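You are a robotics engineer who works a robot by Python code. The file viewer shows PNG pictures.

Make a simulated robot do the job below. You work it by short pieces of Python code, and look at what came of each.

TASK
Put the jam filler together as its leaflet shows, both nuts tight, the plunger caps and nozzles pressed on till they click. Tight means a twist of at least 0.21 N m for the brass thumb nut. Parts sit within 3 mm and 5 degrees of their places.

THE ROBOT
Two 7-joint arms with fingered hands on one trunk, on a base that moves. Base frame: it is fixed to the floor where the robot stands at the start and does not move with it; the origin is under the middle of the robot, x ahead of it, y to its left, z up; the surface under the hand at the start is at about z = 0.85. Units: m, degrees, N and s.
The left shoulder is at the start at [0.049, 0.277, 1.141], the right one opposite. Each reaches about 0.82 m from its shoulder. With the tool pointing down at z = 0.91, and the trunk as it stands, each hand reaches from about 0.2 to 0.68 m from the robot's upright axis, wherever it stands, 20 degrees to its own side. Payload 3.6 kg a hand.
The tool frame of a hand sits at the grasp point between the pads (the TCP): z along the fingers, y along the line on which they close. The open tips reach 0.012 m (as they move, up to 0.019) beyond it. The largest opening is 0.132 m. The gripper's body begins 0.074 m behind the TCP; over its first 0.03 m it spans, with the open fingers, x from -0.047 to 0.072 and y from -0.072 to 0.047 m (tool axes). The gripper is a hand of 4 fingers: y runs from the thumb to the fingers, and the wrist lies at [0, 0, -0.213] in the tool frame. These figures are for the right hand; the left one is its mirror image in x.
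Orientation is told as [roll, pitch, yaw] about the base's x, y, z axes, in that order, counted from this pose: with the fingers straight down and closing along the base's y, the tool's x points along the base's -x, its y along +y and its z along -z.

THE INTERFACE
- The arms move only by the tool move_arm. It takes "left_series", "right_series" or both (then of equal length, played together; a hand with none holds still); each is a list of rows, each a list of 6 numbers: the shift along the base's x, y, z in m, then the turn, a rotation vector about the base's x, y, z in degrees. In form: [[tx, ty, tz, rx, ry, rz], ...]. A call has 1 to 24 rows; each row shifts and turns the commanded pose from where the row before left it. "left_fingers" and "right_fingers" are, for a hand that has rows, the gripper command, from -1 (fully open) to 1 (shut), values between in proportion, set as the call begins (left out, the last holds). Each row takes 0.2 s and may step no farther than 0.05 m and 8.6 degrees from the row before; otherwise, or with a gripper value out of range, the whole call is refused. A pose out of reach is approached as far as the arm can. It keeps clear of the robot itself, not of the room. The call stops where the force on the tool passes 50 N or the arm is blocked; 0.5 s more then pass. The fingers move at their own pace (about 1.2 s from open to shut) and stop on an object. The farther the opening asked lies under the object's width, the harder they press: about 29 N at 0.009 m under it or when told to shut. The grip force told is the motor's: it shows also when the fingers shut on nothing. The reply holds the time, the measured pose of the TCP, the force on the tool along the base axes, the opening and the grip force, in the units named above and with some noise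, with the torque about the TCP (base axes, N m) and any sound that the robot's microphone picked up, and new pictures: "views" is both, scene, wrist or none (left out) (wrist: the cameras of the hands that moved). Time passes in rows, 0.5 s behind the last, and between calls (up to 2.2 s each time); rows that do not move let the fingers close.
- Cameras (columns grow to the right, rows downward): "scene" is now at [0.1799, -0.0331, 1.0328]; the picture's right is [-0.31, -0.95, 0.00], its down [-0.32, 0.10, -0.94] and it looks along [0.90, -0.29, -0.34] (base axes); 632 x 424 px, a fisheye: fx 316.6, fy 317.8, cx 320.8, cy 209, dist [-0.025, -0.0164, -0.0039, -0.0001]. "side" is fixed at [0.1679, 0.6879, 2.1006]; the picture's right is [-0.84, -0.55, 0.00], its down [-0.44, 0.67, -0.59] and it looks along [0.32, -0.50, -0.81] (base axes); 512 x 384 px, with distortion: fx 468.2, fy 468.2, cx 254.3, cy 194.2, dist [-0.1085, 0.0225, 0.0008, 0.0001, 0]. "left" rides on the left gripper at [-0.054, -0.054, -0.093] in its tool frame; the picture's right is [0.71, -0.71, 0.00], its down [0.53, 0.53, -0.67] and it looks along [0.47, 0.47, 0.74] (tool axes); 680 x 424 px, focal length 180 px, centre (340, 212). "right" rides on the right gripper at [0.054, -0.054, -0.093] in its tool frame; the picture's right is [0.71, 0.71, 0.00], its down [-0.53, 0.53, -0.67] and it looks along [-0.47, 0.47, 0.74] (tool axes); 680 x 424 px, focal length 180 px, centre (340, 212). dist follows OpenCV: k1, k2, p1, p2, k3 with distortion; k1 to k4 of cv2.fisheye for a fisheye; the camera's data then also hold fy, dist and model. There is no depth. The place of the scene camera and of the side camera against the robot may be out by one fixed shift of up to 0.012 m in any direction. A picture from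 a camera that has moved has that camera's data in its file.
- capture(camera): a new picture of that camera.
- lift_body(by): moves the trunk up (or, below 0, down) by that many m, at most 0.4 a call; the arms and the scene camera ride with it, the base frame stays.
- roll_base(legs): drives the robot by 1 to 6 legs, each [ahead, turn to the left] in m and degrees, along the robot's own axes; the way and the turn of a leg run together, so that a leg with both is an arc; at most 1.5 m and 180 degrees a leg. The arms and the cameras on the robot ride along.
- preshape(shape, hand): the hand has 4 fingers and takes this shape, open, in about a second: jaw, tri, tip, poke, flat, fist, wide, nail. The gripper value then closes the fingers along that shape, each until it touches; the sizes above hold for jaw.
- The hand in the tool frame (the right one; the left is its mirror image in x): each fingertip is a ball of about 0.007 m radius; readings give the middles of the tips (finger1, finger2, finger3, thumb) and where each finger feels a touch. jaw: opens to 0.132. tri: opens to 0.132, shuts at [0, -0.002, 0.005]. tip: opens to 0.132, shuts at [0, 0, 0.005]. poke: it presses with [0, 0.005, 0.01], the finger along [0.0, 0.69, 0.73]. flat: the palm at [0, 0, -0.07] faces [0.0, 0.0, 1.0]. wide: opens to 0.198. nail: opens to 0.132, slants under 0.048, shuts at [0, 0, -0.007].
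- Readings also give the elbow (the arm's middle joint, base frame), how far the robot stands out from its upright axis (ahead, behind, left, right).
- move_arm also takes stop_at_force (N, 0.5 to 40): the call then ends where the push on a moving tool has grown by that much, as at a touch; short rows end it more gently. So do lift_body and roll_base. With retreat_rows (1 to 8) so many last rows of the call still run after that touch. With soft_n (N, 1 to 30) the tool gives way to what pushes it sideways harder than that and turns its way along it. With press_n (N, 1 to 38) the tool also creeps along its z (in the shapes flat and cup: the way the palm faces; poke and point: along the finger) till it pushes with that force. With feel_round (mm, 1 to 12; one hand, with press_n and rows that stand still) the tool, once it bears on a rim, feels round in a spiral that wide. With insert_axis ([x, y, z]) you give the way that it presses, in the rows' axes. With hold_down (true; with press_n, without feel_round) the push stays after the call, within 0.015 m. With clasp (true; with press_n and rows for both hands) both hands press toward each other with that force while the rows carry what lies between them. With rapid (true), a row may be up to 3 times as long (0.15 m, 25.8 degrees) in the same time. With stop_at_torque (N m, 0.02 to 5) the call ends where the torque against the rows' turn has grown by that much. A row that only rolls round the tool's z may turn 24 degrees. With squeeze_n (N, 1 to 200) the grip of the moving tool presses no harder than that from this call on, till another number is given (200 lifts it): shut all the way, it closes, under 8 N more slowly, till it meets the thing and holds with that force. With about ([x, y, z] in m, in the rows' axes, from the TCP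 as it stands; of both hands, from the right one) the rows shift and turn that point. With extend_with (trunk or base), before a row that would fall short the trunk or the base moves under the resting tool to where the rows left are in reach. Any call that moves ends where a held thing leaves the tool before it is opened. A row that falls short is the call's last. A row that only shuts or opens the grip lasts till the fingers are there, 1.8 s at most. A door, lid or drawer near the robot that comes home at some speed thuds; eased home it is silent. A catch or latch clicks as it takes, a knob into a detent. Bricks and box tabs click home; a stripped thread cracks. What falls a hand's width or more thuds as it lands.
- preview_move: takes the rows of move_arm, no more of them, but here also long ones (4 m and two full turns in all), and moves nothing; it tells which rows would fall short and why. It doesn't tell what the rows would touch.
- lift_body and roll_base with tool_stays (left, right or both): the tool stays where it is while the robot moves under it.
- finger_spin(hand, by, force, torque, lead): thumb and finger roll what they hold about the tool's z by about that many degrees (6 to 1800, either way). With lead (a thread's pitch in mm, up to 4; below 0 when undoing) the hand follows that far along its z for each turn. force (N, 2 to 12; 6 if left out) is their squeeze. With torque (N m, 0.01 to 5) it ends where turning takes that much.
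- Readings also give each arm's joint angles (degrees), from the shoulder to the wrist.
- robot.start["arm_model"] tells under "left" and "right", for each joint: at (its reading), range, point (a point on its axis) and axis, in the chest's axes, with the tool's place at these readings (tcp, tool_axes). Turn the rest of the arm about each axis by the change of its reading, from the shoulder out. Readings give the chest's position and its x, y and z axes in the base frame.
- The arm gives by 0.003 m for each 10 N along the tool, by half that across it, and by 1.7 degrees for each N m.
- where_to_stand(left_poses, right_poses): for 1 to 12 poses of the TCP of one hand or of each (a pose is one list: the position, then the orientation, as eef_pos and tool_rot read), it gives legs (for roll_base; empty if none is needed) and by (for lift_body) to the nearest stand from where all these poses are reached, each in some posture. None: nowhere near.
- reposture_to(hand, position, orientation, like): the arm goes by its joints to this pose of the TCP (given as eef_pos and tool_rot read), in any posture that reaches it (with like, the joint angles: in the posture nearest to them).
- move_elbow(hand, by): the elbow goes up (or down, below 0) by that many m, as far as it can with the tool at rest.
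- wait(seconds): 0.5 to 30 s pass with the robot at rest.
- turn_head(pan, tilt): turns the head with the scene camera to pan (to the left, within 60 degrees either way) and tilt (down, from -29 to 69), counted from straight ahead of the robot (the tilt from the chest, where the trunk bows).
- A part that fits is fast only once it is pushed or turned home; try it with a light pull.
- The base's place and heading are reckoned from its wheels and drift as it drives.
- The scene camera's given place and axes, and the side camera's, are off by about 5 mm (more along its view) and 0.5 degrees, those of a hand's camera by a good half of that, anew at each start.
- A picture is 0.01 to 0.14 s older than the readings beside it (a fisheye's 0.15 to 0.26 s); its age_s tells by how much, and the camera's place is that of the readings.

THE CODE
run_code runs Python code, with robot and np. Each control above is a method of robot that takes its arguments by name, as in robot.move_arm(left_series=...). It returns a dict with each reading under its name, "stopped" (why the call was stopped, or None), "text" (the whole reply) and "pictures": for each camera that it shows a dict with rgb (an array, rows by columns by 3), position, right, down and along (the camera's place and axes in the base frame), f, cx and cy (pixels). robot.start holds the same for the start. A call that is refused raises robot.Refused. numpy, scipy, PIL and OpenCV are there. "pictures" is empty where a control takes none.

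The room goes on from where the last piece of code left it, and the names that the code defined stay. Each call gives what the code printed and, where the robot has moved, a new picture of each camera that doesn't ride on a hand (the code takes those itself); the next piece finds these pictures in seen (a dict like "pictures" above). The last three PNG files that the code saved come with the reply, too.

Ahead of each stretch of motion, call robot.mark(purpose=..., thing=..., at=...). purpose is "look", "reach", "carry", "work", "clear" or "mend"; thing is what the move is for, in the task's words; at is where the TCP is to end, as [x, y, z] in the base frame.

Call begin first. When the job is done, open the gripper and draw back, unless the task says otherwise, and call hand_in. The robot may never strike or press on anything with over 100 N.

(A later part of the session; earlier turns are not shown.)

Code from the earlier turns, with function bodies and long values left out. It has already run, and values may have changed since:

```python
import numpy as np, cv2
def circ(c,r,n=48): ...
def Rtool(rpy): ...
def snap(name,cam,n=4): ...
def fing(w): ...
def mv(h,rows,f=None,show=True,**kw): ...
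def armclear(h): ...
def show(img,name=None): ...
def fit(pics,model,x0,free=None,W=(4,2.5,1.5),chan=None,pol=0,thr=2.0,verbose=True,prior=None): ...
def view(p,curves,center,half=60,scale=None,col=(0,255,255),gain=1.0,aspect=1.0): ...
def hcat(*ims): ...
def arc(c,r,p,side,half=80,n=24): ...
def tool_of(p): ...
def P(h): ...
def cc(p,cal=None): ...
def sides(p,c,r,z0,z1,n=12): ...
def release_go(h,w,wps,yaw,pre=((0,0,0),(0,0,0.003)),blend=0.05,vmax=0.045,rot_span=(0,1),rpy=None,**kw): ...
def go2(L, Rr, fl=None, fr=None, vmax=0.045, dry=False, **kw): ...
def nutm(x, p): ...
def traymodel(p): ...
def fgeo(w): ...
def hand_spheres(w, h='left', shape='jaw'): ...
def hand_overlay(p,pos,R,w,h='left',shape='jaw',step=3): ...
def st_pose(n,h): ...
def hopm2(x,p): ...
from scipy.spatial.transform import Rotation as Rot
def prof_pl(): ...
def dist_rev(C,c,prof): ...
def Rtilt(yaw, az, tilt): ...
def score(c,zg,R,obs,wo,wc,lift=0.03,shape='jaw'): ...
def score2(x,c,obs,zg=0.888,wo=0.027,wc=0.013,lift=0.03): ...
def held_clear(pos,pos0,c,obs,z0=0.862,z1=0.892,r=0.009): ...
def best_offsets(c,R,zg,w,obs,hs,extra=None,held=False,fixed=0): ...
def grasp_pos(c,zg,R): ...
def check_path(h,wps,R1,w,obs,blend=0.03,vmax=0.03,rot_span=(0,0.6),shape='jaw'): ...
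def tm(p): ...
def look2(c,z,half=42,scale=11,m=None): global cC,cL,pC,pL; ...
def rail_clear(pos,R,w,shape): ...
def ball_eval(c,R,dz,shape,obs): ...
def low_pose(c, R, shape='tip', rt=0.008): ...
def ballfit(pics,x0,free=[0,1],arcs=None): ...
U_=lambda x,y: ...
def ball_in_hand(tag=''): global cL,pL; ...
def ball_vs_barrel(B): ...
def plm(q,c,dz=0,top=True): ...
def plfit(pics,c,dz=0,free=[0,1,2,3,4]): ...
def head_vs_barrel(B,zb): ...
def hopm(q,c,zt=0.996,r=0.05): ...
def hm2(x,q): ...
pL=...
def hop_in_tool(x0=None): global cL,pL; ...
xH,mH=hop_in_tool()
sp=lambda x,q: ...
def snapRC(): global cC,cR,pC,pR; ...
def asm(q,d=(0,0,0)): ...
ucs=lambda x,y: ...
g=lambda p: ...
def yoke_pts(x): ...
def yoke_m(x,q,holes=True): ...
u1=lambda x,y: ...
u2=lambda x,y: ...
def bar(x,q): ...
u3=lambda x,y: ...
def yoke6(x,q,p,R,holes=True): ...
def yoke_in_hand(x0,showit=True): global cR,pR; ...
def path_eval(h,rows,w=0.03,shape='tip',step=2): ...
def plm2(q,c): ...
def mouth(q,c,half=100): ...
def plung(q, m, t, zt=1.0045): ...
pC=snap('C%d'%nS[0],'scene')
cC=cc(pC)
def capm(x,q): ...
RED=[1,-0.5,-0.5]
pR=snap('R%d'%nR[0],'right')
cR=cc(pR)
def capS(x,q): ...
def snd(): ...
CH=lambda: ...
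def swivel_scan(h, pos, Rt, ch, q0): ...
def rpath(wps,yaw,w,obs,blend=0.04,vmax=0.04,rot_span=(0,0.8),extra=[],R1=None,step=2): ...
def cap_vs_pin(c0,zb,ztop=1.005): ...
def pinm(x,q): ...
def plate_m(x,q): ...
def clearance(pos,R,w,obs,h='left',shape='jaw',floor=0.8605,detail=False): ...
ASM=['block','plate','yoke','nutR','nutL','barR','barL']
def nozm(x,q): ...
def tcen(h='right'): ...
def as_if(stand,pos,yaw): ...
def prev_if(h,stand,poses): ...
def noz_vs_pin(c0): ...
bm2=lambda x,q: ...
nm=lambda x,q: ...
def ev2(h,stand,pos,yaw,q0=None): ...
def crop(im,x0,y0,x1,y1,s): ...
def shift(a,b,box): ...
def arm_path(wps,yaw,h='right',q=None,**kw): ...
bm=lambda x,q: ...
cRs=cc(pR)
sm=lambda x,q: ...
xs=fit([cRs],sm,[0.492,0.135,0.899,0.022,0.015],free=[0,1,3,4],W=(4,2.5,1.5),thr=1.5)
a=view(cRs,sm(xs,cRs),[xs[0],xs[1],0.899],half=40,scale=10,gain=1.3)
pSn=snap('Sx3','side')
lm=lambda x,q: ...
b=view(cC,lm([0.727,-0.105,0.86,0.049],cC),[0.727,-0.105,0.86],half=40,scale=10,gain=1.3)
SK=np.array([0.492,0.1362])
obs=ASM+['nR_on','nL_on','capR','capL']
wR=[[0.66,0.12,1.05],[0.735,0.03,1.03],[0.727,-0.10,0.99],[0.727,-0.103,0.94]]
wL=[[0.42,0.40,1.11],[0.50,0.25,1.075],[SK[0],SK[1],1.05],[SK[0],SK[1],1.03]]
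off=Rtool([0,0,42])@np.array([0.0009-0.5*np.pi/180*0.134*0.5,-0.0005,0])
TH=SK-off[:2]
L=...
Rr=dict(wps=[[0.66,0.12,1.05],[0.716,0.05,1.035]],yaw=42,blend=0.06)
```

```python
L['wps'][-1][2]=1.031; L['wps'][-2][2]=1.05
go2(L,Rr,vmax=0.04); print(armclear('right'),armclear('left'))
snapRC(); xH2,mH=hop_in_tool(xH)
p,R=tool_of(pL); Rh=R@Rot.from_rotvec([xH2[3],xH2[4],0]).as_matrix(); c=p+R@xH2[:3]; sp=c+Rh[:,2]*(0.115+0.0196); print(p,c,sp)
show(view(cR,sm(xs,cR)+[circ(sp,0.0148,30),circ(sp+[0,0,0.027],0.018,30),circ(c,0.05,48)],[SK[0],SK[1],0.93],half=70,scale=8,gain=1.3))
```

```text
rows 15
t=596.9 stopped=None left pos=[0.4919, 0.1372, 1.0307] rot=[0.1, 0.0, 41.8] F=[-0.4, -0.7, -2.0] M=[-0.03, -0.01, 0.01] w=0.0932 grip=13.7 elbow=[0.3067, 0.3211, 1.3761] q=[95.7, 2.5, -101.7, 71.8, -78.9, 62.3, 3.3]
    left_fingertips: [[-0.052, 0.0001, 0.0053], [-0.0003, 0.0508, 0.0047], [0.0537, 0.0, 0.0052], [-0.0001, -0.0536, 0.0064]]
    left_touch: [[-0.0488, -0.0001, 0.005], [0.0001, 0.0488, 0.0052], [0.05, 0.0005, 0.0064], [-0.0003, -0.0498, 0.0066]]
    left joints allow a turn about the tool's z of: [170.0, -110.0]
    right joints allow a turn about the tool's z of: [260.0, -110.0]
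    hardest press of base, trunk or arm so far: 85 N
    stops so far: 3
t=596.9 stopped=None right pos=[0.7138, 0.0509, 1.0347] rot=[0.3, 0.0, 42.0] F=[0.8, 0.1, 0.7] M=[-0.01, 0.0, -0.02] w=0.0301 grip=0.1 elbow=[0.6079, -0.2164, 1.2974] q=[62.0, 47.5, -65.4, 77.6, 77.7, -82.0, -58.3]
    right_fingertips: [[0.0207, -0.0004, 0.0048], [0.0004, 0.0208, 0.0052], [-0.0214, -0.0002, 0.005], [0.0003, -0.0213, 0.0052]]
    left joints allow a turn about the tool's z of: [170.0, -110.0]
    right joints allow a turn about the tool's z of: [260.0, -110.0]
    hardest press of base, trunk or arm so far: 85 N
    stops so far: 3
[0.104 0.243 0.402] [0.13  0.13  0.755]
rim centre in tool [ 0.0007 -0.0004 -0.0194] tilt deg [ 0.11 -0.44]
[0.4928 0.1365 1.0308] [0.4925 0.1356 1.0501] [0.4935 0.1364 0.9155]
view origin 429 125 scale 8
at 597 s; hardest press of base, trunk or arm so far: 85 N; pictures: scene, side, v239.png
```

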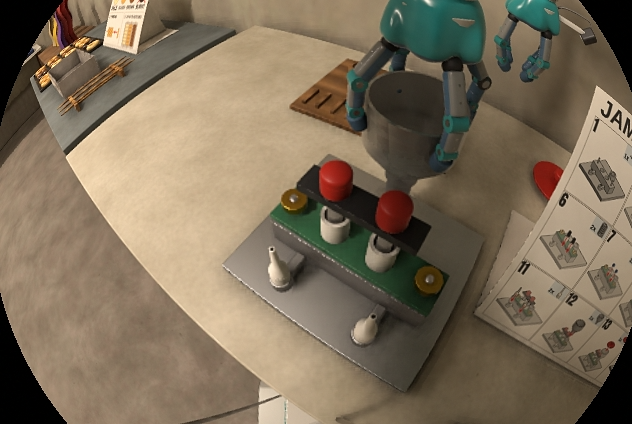

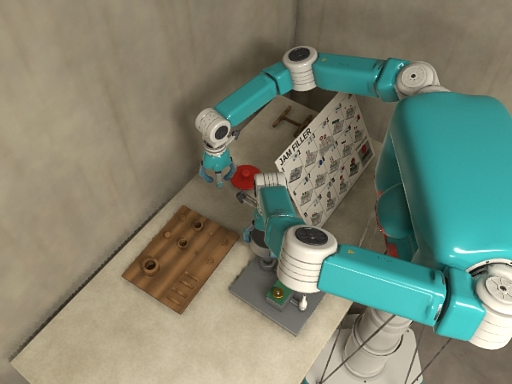

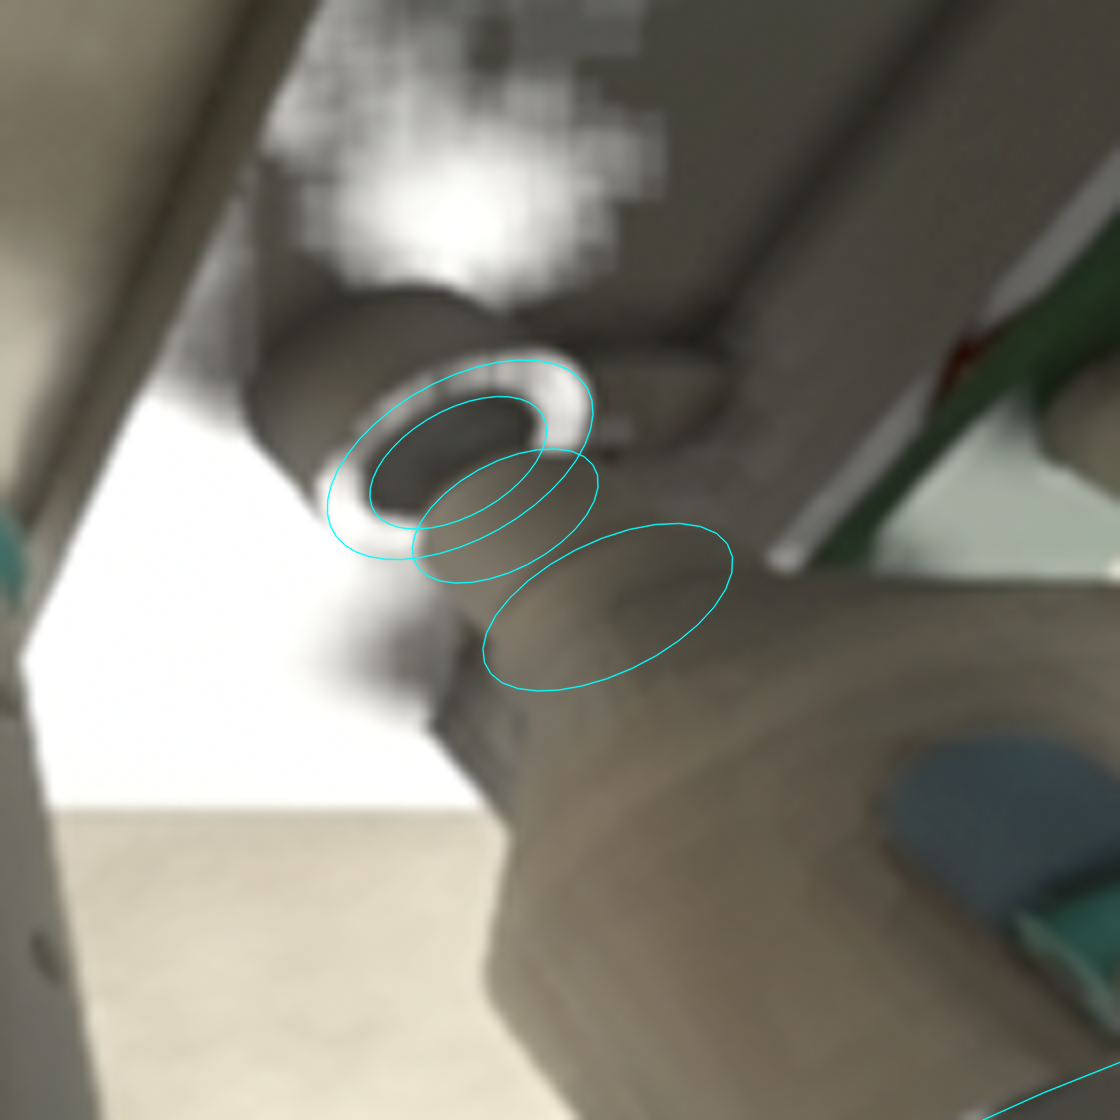

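```python
s2=fit([cR],sm,xs,free=[0,1],W=(3,2,1.2),thr=1.5)
s3=fit([cRs,cR],sm,xs,free=[0,1,2],W=(3,2,1.2),thr=1.5)
spm=lambda x,q:[arc([x[0],x[1],x[2]],0.0148,q,1,88,30)]+sides(q,x[:2],0.0148,x[2]+0.002,x[2]+0.022,8)
t2=fit([cR],spm,sp,free=[0,1],W=(3,2,1.2),thr=1.5)
print('socket',s2[:2],'spout',t2,'socket-spout',s2[:2]-t2[:2], 'by FK',xs[:2]-sp[:2], s3[:2]-sp[:2])
show(view(cR,sm(s2,cR)+spm(t2,cR),[SK[0],SK[1],0.91],half=35,scale=14,gain=1.3))
```

```text
fit [0.4949 0.1338 0.899  0.0223 0.0148] n 74 mad 0.19
fit [0.4921 0.1363 0.8958 0.0223 0.0148] n 156 mad 0.2
fit [0.4933 0.1357 0.9155] n 45 mad 0.22
socket [0.4949 0.1338] spout [0.4933 0.1357 0.9155] socket-spout [ 0.0016 -0.0019] by FK [-0.0011 -0.0006] [-0.0014 -0.0002]
view origin 455 151 scale 14
at 597 s; hardest press of base, trunk or arm so far: 85 N; pictures: v240.png
```

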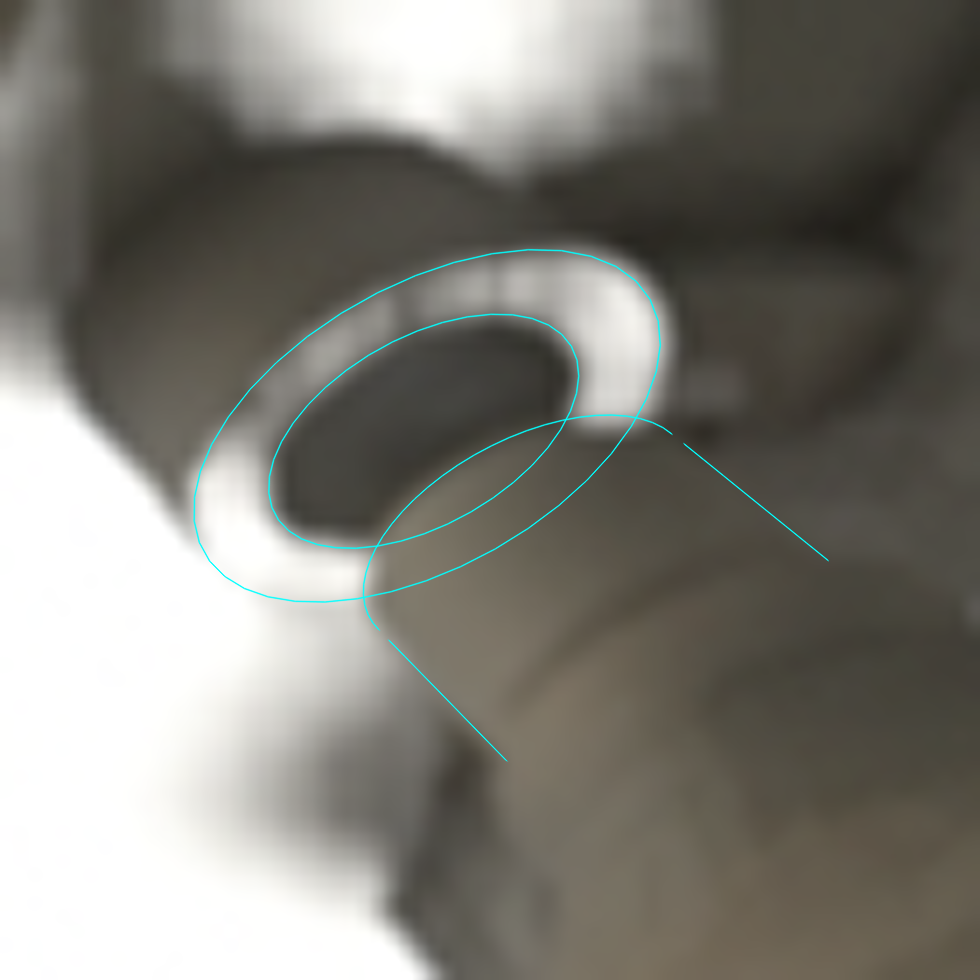

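```python
robot.mark(purpose='carry',thing='hopper',at=[0.492,0.1361,0.985])
rows=[[-0.0003,-0.0003,-0.005],[-0.0002,-0.0003,-0.005],[0,0,-0.004]]+[[0,0,-0.003]]*4+[[0,0,-0.004]]*4+[[0,0,-0.002]]*6
mv('left',rows,stop_at_force=5); print(snd())
```

```text
t=598.8 stopped=stopped in row 7 (left hand): the force on the tool changed by as much as was asked; the commanded pose now lies on the row's line, as far along as the tool got left pos=[0.4917, 0.1349, 1.0117] rot=[0.1, 0.1, 41.8] F=[0.0, -0.4, -1.3] M=[0.01, -0.02, -0.01] w=0.0932 grip=14.2 elbow=[0.3088, 0.3145, 1.3599] q=[93.7, 1.0, -103.0, 69.8, -79.9, 61.1, 2.9]
    left_fingertips: [[-0.052, 0.0001, 0.0053], [-0.0003, 0.0508, 0.0047], [0.0537, 0.0, 0.0052], [-0.0001, -0.0536, 0.0064]]
    left_touch: [[-0.0492, -0.0003, 0.0042], [0.0003, 0.0491, 0.0044], [0.0492, 0.0002, 0.0049], [-0.0002, -0.0498, 0.0056]]
    left joints allow a turn about the tool's z of: [170.0, -110.0]
    hardest press of base, trunk or arm so far: 85 N
    stops so far: 3
    stopped in row 7 (left hand): the force on the tool changed by as much as was asked; the commanded pose now lies on the row's line, as far along as the tool got
[]
at 599 s; hardest press of base, trunk or arm so far: 85 N; pictures: scene, side
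```

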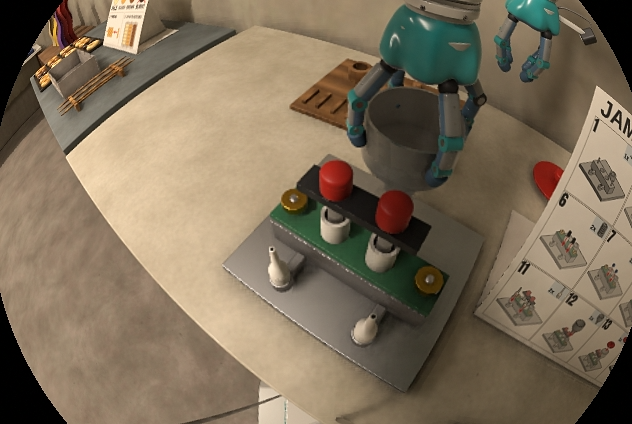

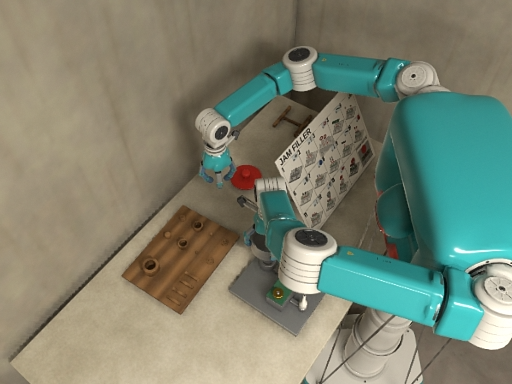

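```python
snapRC(); xH3,mH=hop_in_tool(xH2)
p,R=tool_of(pL); Rh=R@Rot.from_rotvec([xH3[3],xH3[4],0]).as_matrix(); c=p+R@xH3[:3]; sp=c+Rh[:,2]*(0.115+0.0196); print(p,c,sp)
show(hcat(view(cR,[],[SK[0],SK[1],0.905],half=30,scale=14,gain=1.2),view(cR,sm(s3,cR)+spm(sp,cR),[SK[0],SK[1],0.905],half=30,scale=14,gain=1.2)))
```

```text
rim centre in tool [ 0.0007 -0.0005 -0.0195] tilt deg [ 0.1  -0.45]
[0.4912 0.1346 1.0107] [0.4911 0.1338 1.0301] [0.4917 0.1344 0.8956]
view origin 458 155 scale 14
view origin 458 155 scale 14
at 599 s; hardest press of base, trunk or arm so far: 85 N; pictures: v241.png
```

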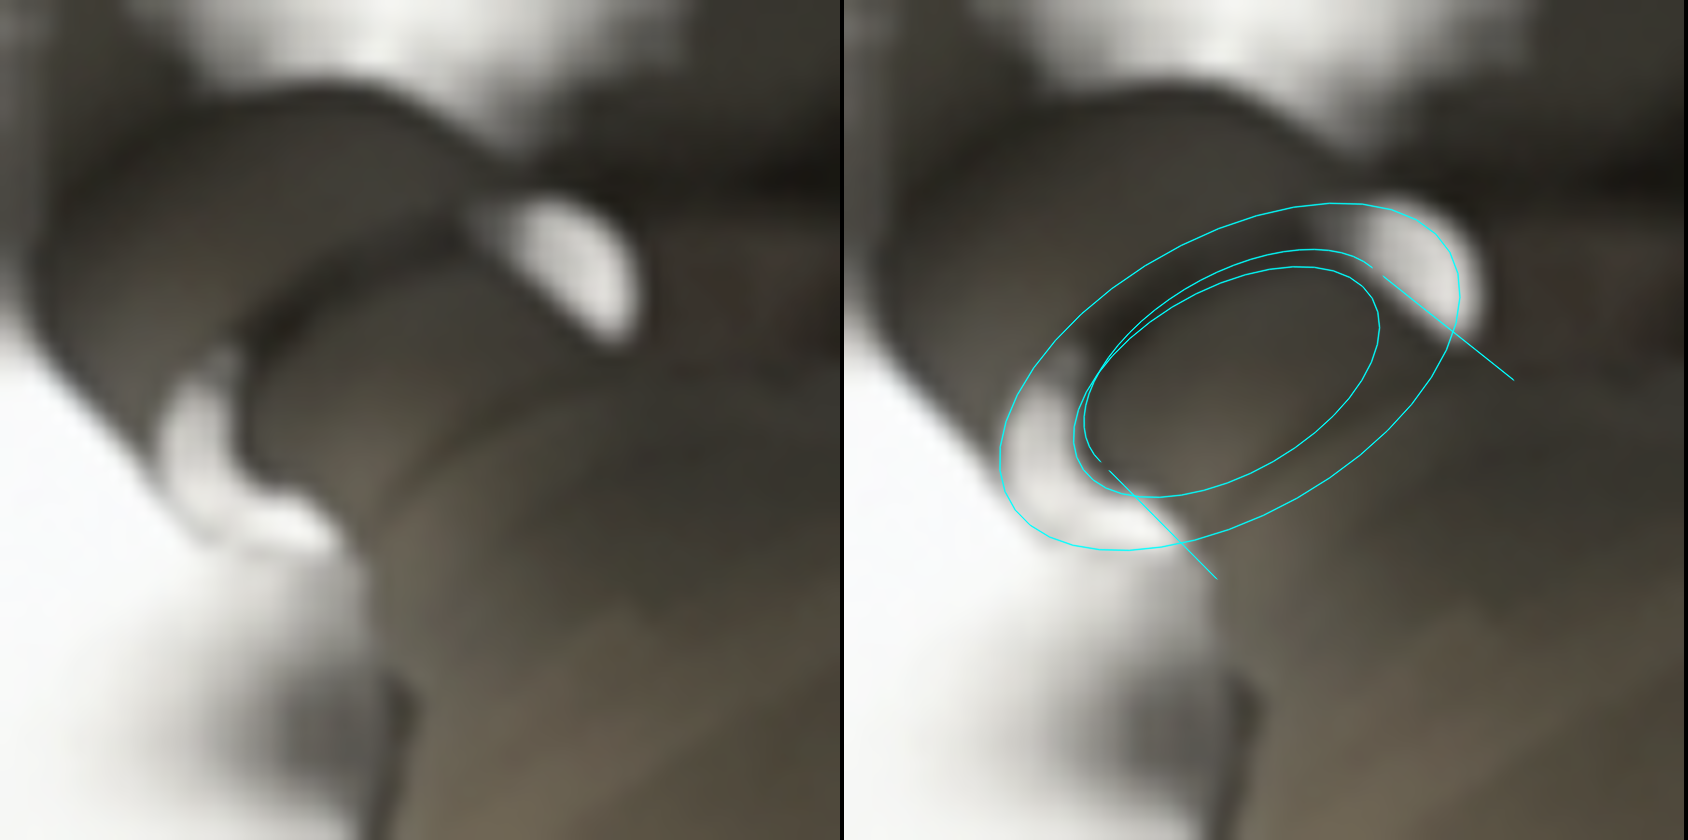

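```python
robot.mark(purpose='carry',thing='hopper',at=[0.492,0.1363,0.984])
mv('left',[[0.0002,0.0005,0]]*3+[[0,0,0]]*4,press_n=4); print(snd())
```

```text
t=600.7 stopped=None left pos=[0.4906, 0.1363, 1.011] rot=[-0.1, 0.2, 41.8] F=[0.0, -0.8, 0.4] M=[-0.11, 0.03, 0.03] w=0.0931 grip=13.7 elbow=[0.3105, 0.3182, 1.3627] q=[93.6, 1.3, -103.0, 70.0, -79.9, 61.0, 2.8]
    left_mean force: [0.11, -0.85, 1.4]
    left_fingertips: [[-0.052, 0.0001, 0.0053], [-0.0003, 0.0508, 0.0047], [0.0541, 0.0001, 0.0053], [-0.0001, -0.0536, 0.0064]]
    left_touch: [[-0.0489, -0.0002, 0.0047], [-0.0006, 0.0489, 0.0051], [0.0498, 0.0004, 0.0051], [-0.0004, -0.0498, 0.0063]]
    left joints allow a turn about the tool's z of: [170.0, -110.0]
    hardest press of base, trunk or arm so far: 85 N
    stops so far: 3
[]
at 601 s; hardest press of base, trunk or arm so far: 85 N; pictures: scene, side
```

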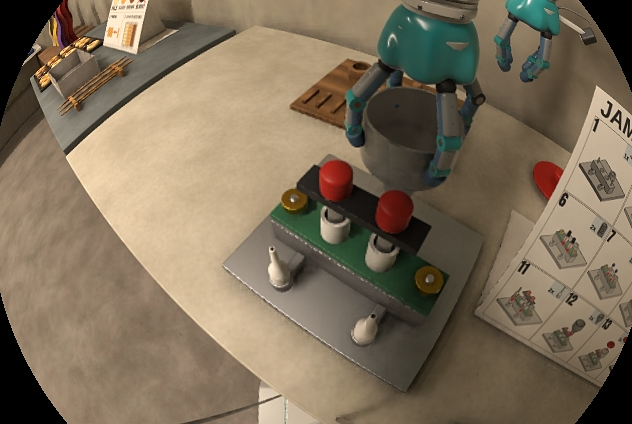

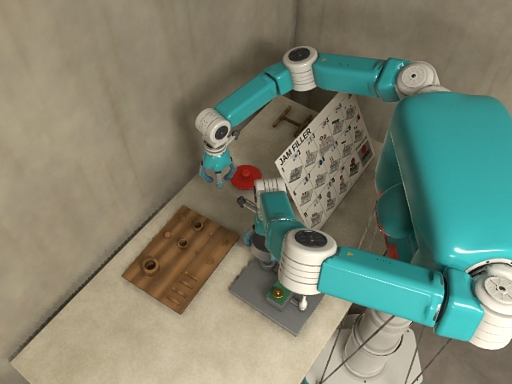

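```python
cRprev=cR; snapRC(); xH3,mH=hop_in_tool(xH2)
p,R=tool_of(pL); Rh=R@Rot.from_rotvec([xH3[3],xH3[4],0]).as_matrix(); c=p+R@xH3[:3]; sp=c+Rh[:,2]*(0.115+0.0196); print(p,c,sp)
show(hcat(view(cRprev,[],[SK[0],SK[1],0.905],half=30,scale=14,gain=1.5),view(cR,[],[SK[0],SK[1],0.905],half=30,scale=14,gain=1.5)))
```

```text
rim centre in tool [ 0.0007 -0.0005 -0.0195] tilt deg [ 0.17 -0.2 ]
[0.4913 0.1359 1.0112] [0.4911 0.1352 1.0307] [0.4917 0.1348 0.8961]
view origin 458 155 scale 14
view origin 458 155 scale 14
at 601 s; hardest press of base, trunk or arm so far: 85 N; pictures: v242.png
```

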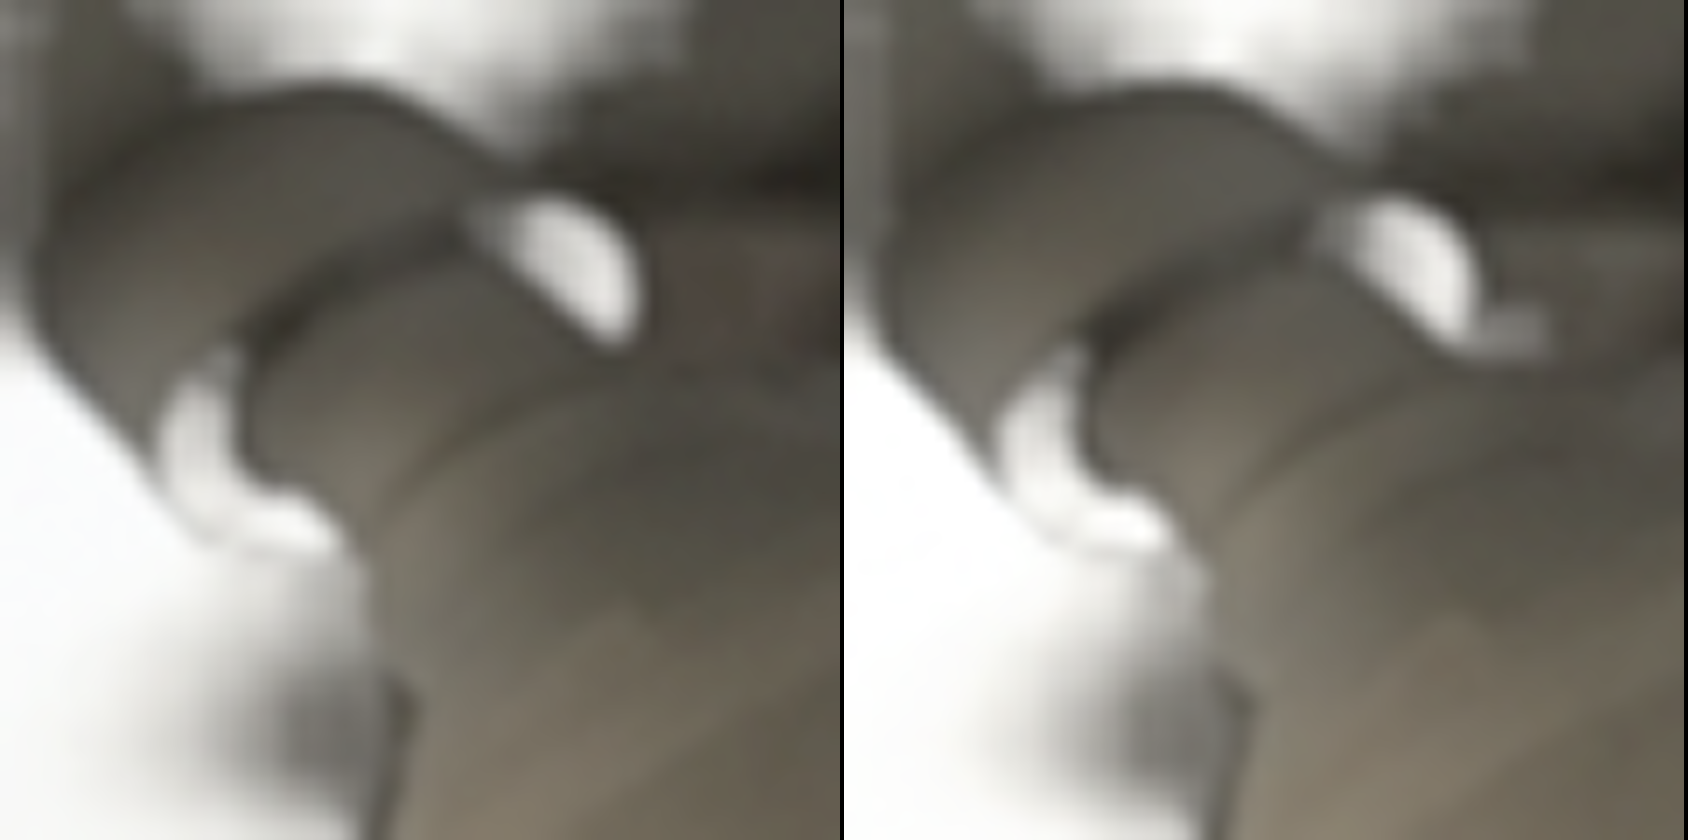

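```python
mv('left',[[0.0004,0.0004,0]]*3+[[0,0,0]]*5,press_n=2.5); print(snd())
```

```text
t=602.8 stopped=None left pos=[0.4927, 0.1368, 1.0067] rot=[0.0, 0.1, 41.8] F=[0.1, -0.5, -1.2] M=[-0.09, 0.07, 0.02] w=0.0931 grip=13.5 elbow=[0.3079, 0.3162, 1.3563] q=[93.0, 0.9, -103.2, 69.0, -80.1, 60.9, 2.2]
    left_mean force: [-0.25, -0.39, -2.43]
    left_fingertips: [[-0.052, 0.0001, 0.0053], [-0.0003, 0.0508, 0.0047], [0.0536, -0.0001, 0.0062], [-0.0001, -0.0536, 0.0064]]
    left_touch: [[-0.0485, -0.0003, 0.0049], [-0.0002, 0.0483, 0.0059], [0.0508, -0.0006, 0.005], [0.0006, -0.0503, 0.0057]]
    left joints allow a turn about the tool's z of: [170.0, -110.0]
    hardest press of base, trunk or arm so far: 85 N
    stops so far: 3
[]
at 603 s; hardest press of base, trunk or arm so far: 85 N; pictures: scene, side
```

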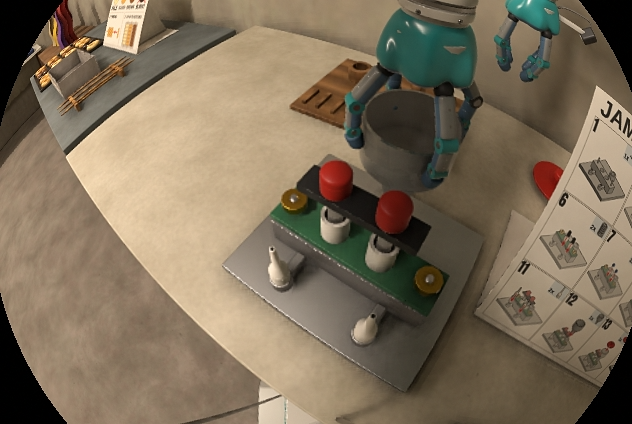

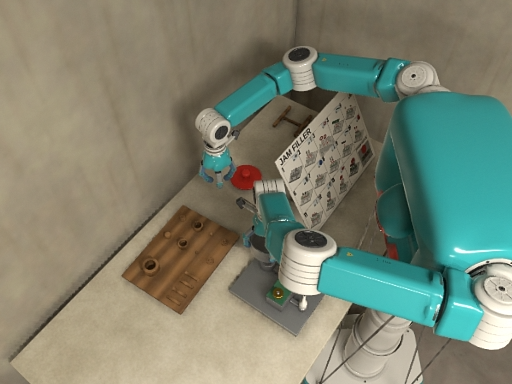

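```python
robot.mark(purpose='carry',thing='hopper',at=[0.4925,0.1366,0.984])
mv('left',[[-0.0001,-0.0001,-0.004]]*4+[[0,0,-0.002]]*8,stop_at_force=8); print(snd())
snapRC(); xH3,mH=hop_in_tool(xH2)
p,R=tool_of(pL); Rh=R@Rot.from_rotvec([xH3[3],xH3[4],0]).as_matrix(); c=p+R@xH3[:3]; sp=c+Rh[:,2]*(0.115+0.0196); print(p,c,sp)
show(view(cR,[],[SK[0],SK[1],0.91],half=45,scale=11,gain=1.5))
```

```text
t=605.6 stopped=stopped in row 11 (left hand): the force on the tool changed by as much as was asked; the commanded pose now lies on the row's line, as far along as the tool got left pos=[0.4932, 0.1373, 0.9831] rot=[0.2, 0.1, 41.8] F=[0.8, 0.6, -0.4] M=[0.02, 0.08, -0.01] w=0.0931 grip=14.2 elbow=[0.3075, 0.3115, 1.3403] q=[90.3, -1.3, -104.8, 65.5, -81.1, 59.7, 1.2]
    left_fingertips: [[-0.052, 0.0001, 0.0053], [-0.0003, 0.0508, 0.0047], [0.0533, -0.0001, 0.0051], [-0.0001, -0.0536, 0.0064]]
    left_touch: [[-0.0493, -0.0002, 0.0059], [0.0005, 0.0488, 0.0051], [0.0506, 0.001, 0.0046], [-0.0009, -0.0507, 0.0062]]
    left joints allow a turn about the tool's z of: [170.0, -100.0]
    hardest press of base, trunk or arm so far: 85 N
    stops so far: 3
    stopped in row 11 (left hand): the force on the tool changed by as much as was asked; the commanded pose now lies on the row's line, as far along as the tool got
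[]
rim centre in tool [ 0.0007 -0.0006 -0.0196] tilt deg [-0.05 -0.21]
[0.4934 0.137  0.9827] [0.4933 0.1361 1.0023] [0.4934 0.1366 0.8677]
view origin 444 142 scale 11
at 606 s; hardest press of base, trunk or arm so far: 85 N; pictures: scene, side, v243.png
```

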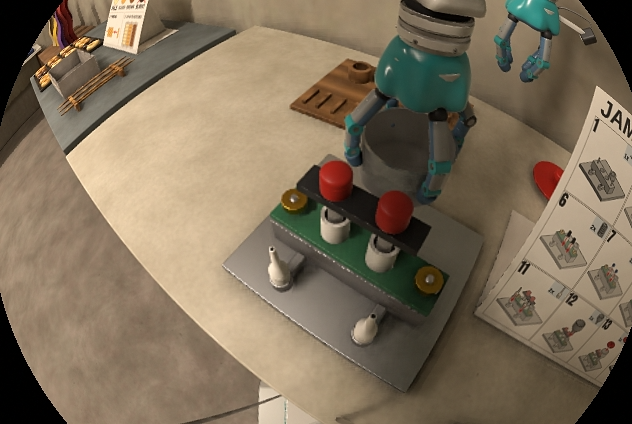

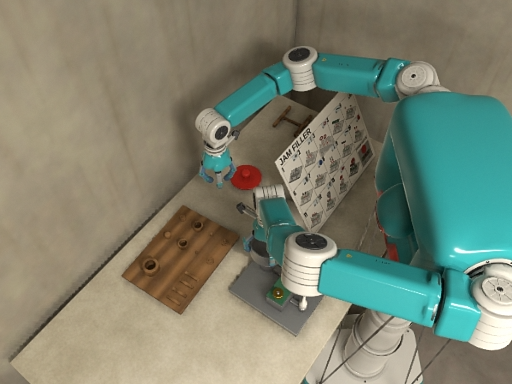

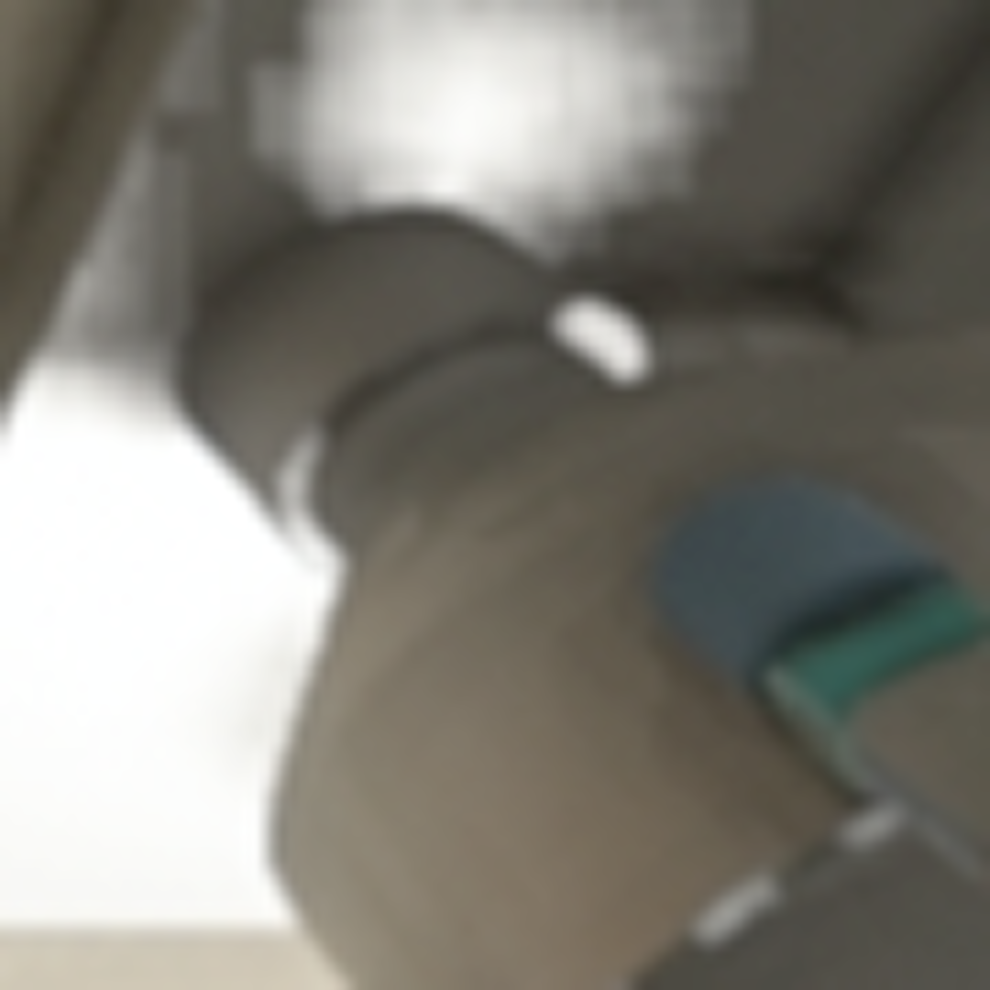

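```python
pH=P('left'); HC=np.array([0.4933,0.1362,1.0023])
robot.mark(purpose='clear',thing='hopper',at=[0.40,0.42,1.10])
release_go('left',0.122,[[pH[0],pH[1],1.065],[0.47,0.27,1.09],[0.38,0.43,1.10]],35,pre=((0,0,0),(0,0,0),(0,0,0.003)),blend=[0.025,0.06],vmax=0.045,rot_span=(0.3,1)); print(snd())
snapRC()
rim=lambda x,q:[circ([x[0],x[1],x[2]],0.0501,60),circ([x[0],x[1],x[2]],0.047,60)]
hC=fit([cC],rim,HC,free=[0,1,2],W=(4,2.5,1.5),thr=1.5); hR=fit([cR],rim,HC,free=[0,1,2],W=(4,2.5,1.5),thr=1.5)
show(hcat(view(cC,rim(hC,cC),HC,half=75,scale=6,gain=1.3),view(cR,rim(hR,cR),HC,half=90,scale=5,gain=1.3)))
```

```text
t=610.0 stopped=None left pos=[0.3801, 0.4313, 1.0991] rot=[-0.1, 0.0, 34.9] F=[-0.6, 0.0, -0.6] M=[-0.02, 0.01, 0.01] w=0.1232 grip=0.1 elbow=[0.1408, 0.5247, 1.4486] q=[94.1, 54.7, -104.8, 102.1, -81.0, 61.9, -26.9]
    left_fingertips: [[-0.0673, -0.0001, 0.0061], [-0.0002, 0.0664, 0.0056], [0.0679, 0.0001, 0.0056], [-0.0001, -0.0679, 0.0051]]
    left joints allow a turn about the tool's z of: [140.0, -220.0]
    hardest press of base, trunk or arm so far: 85 N
    stops so far: 3
[]
fit [0.4933 0.136  0.9985] n 119 mad 0.13
fit [0.4829 0.1409 0.9962] n 117 mad 0.45
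view origin 336 59 scale 6
view origin 451 145 scale 5
at 610 s; hardest press of base, trunk or arm so far: 85 N; pictures: scene, side, v244.png
```

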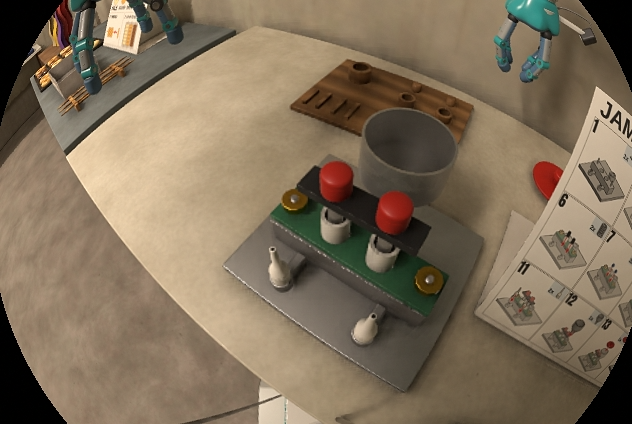

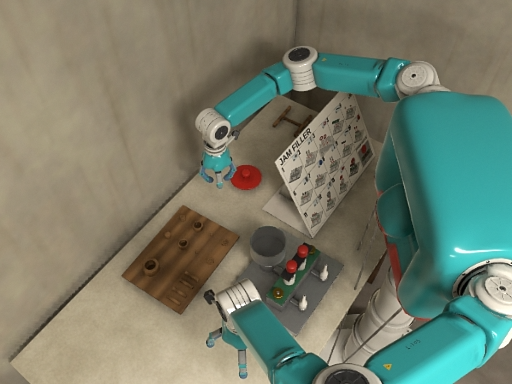

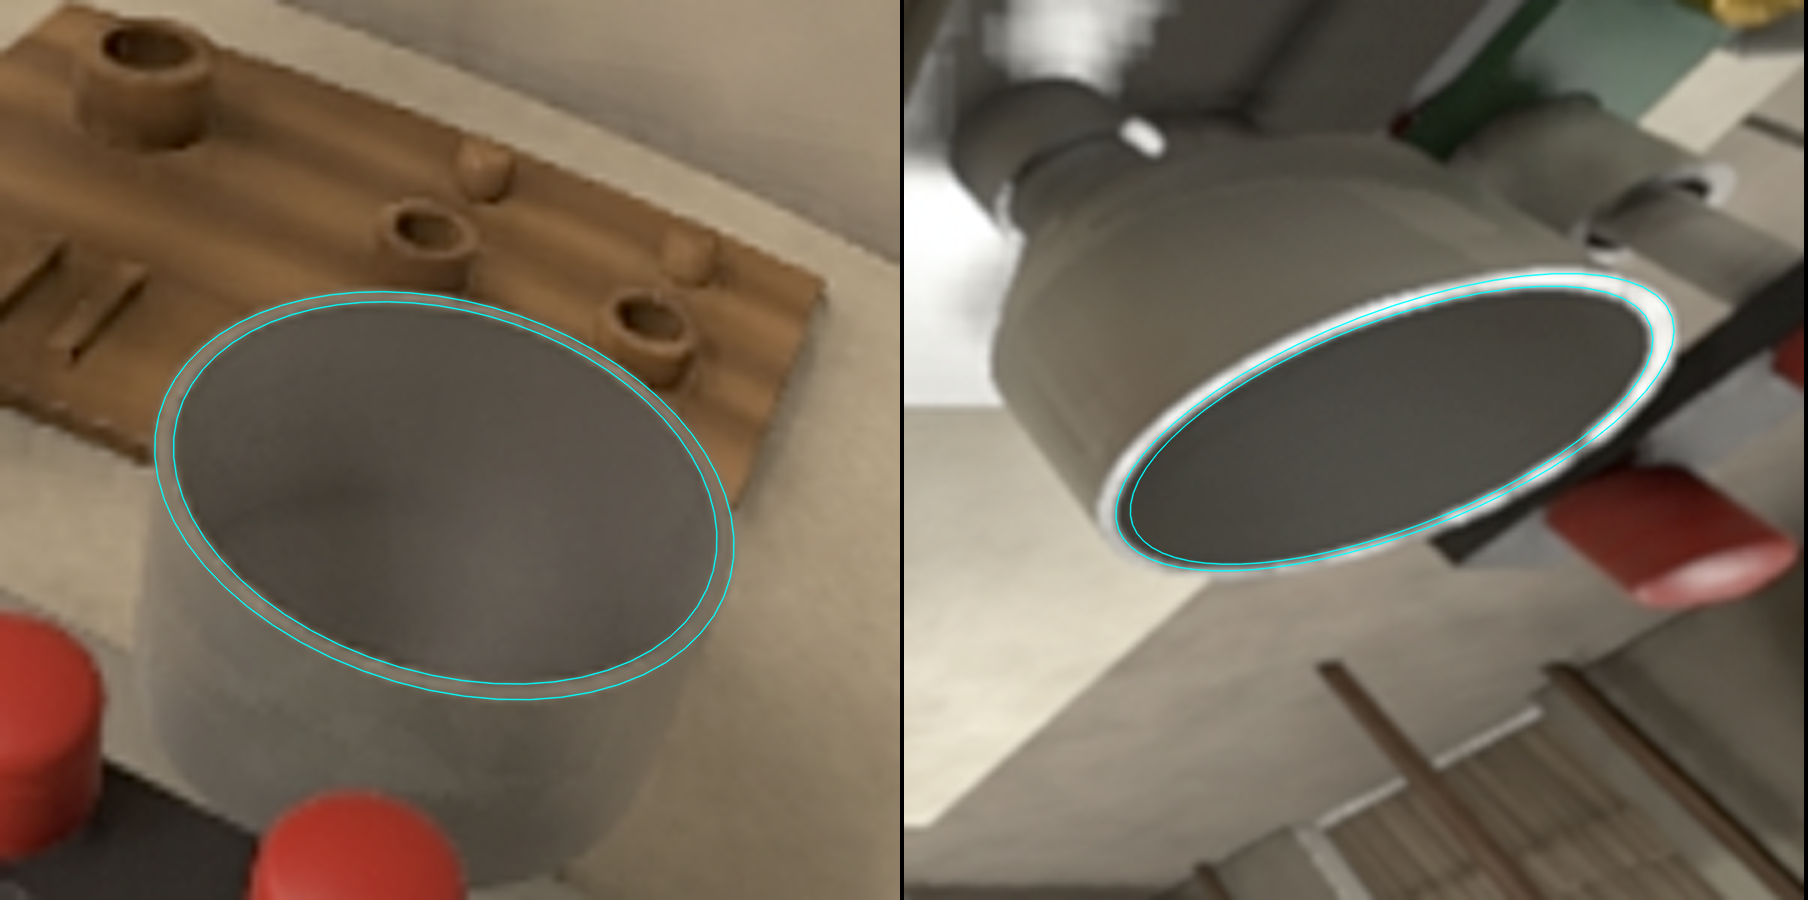

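```python
pC_hop=pC; cHop=cc(pC); hC0=hC.copy()
robot.mark(purpose='reach',thing='red lid',at=[0.727,-0.103,0.88])
rows=rpath([[0.731,-0.02,1.015],[0.727,-0.10,0.985],[0.726,-0.103,0.945]],42,0.05,obs,blend=[0.05,0.03],vmax=0.04,step=2,extra=[[0,0,-0.032,0,0,0]]*2)
mv('right',rows,f=fing(0.05)); print(armclear('right'))
snapRC(); show(view(cR,[circ([0.727,-0.105,0.86],0.05,48)],[0.727,-0.105,0.87],half=110,scale=5,gain=1.2))
```

```text
i x y z err leaf body wall handleaf obst q4 q2 elbow
[0.0, 0.718, 0.037, 1.031, 0.0, 0.1, 0.246, 0.395, 0.104, 0.217, 78.0, 49.0, 0.61, -0.22, 1.3]
[2.0, 0.728, -0.023, 1.013, 0.0, 0.094, 0.263, 0.346, 0.106, 0.199, 82.0, 56.0, 0.6, -0.27, 1.29]
[4.0, 0.727, -0.093, 0.981, 0.0, 0.094, 0.279, 0.294, 0.107, 0.168, 86.0, 64.0, 0.59, -0.33, 1.29]
[6.0, 0.726, -0.103, 0.945, 0.0, 0.072, 0.277, 0.295, 0.094, 0.131, 83.0, 62.0, 0.58, -0.32, 1.28]
[8.0, 0.726, -0.103, 0.881, 0.0, 0.033, 0.26, 0.318, 0.093, 0.067, 72.0, 55.0, 0.57, -0.3, 1.24]
[8.0, 0.726, -0.103, 0.881, 0.0, 0.033, 0.26, 0.318, 0.093, 0.067, 72.0, 55.0, 0.57, -0.3, 1.24]
min obst 0.067 max q4 86
7 every row is in reach
t=611.9 stopped=None right pos=[0.7265, -0.1034, 0.9448] rot=[0.2, 0.0, 42.0] F=[-0.3, 0.6, 0.4] M=[-0.01, 0.01, 0.02] w=0.0517 grip=0.1 elbow=[0.5817, -0.3284, 1.2726] q=[44.1, 62.1, -64.5, 83.1, 75.6, -68.2, -69.4]
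    right_fingertips: [[0.0316, -0.0001, 0.0053], [-0.0004, 0.0323, 0.0045], [-0.0319, -0.0001, 0.0045], [0.0, -0.0319, 0.0052]]
    right joints allow a turn about the tool's z of: [310.0, -100.0]
    hardest press of base, trunk or arm so far: 85 N
    stops so far: 3
[0.071 0.277 0.293]
view origin 223 41 scale 5
at 612 s; hardest press of base, trunk or arm so far: 85 N; pictures: scene, side, v245.png
```

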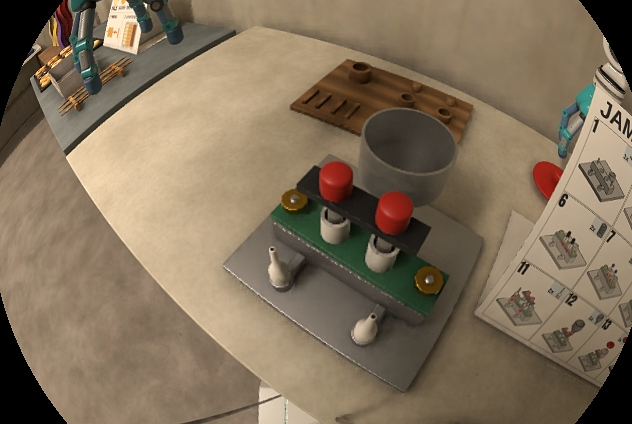

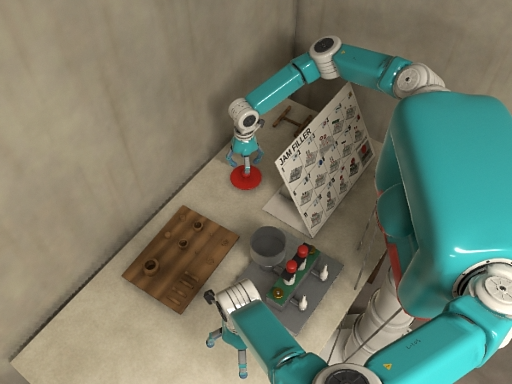

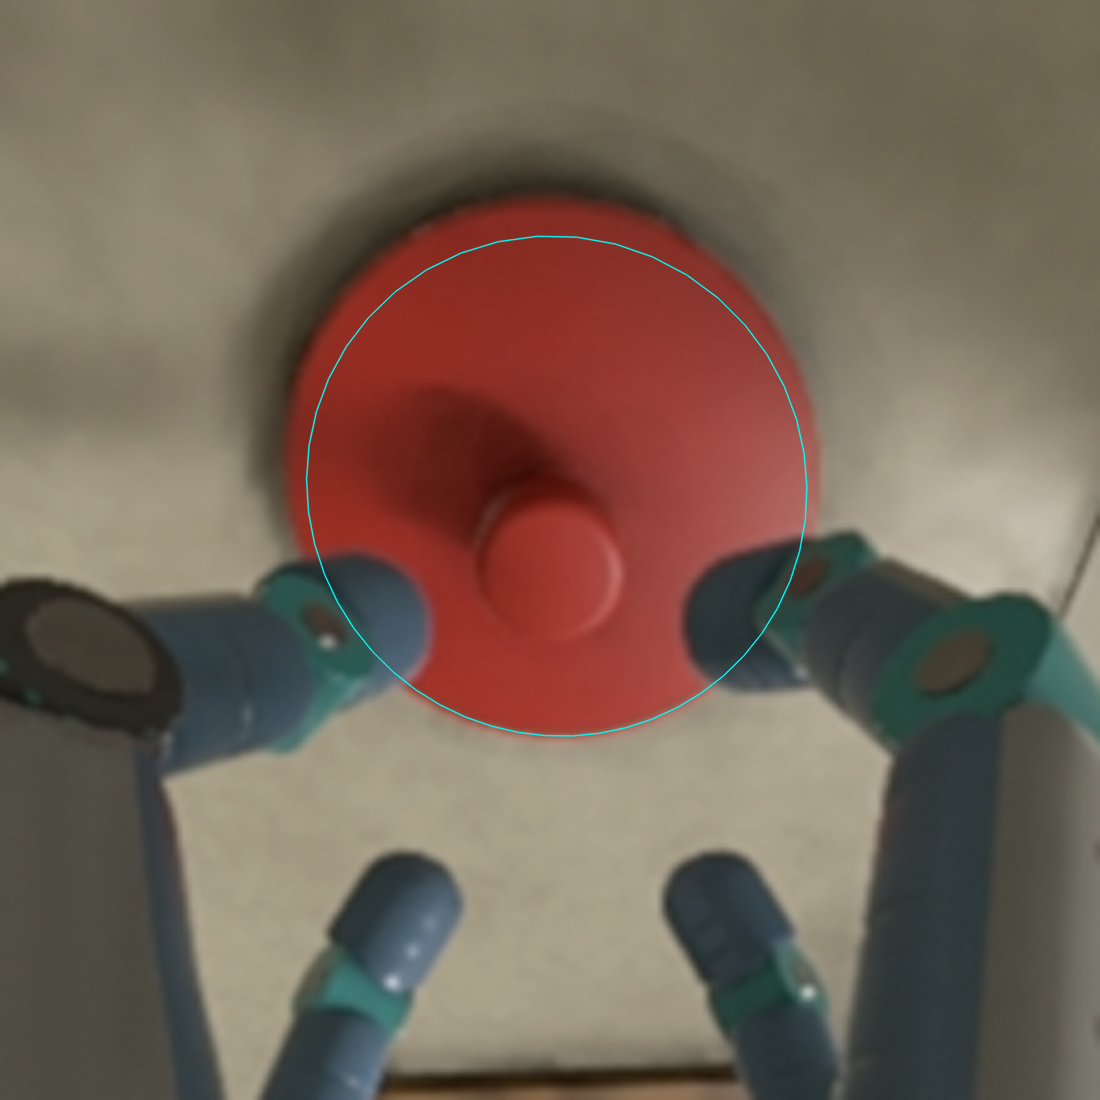

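```python
print(RED)
pSn=snap('Sx4','side'); cS=cc(pSn)
show(hcat(view(cC,[],[0.727,-0.105,0.865],half=30,scale=14,gain=1.3),view(cS,[],[0.727,-0.105,0.865],half=30,scale=14,gain=1.3)))
```

```text
[1, -0.5, -0.5]
view origin 525 149 scale 14
view origin 216 145 scale 14
at 612 s; hardest press of base, trunk or arm so far: 85 N; pictures: v246.png
```

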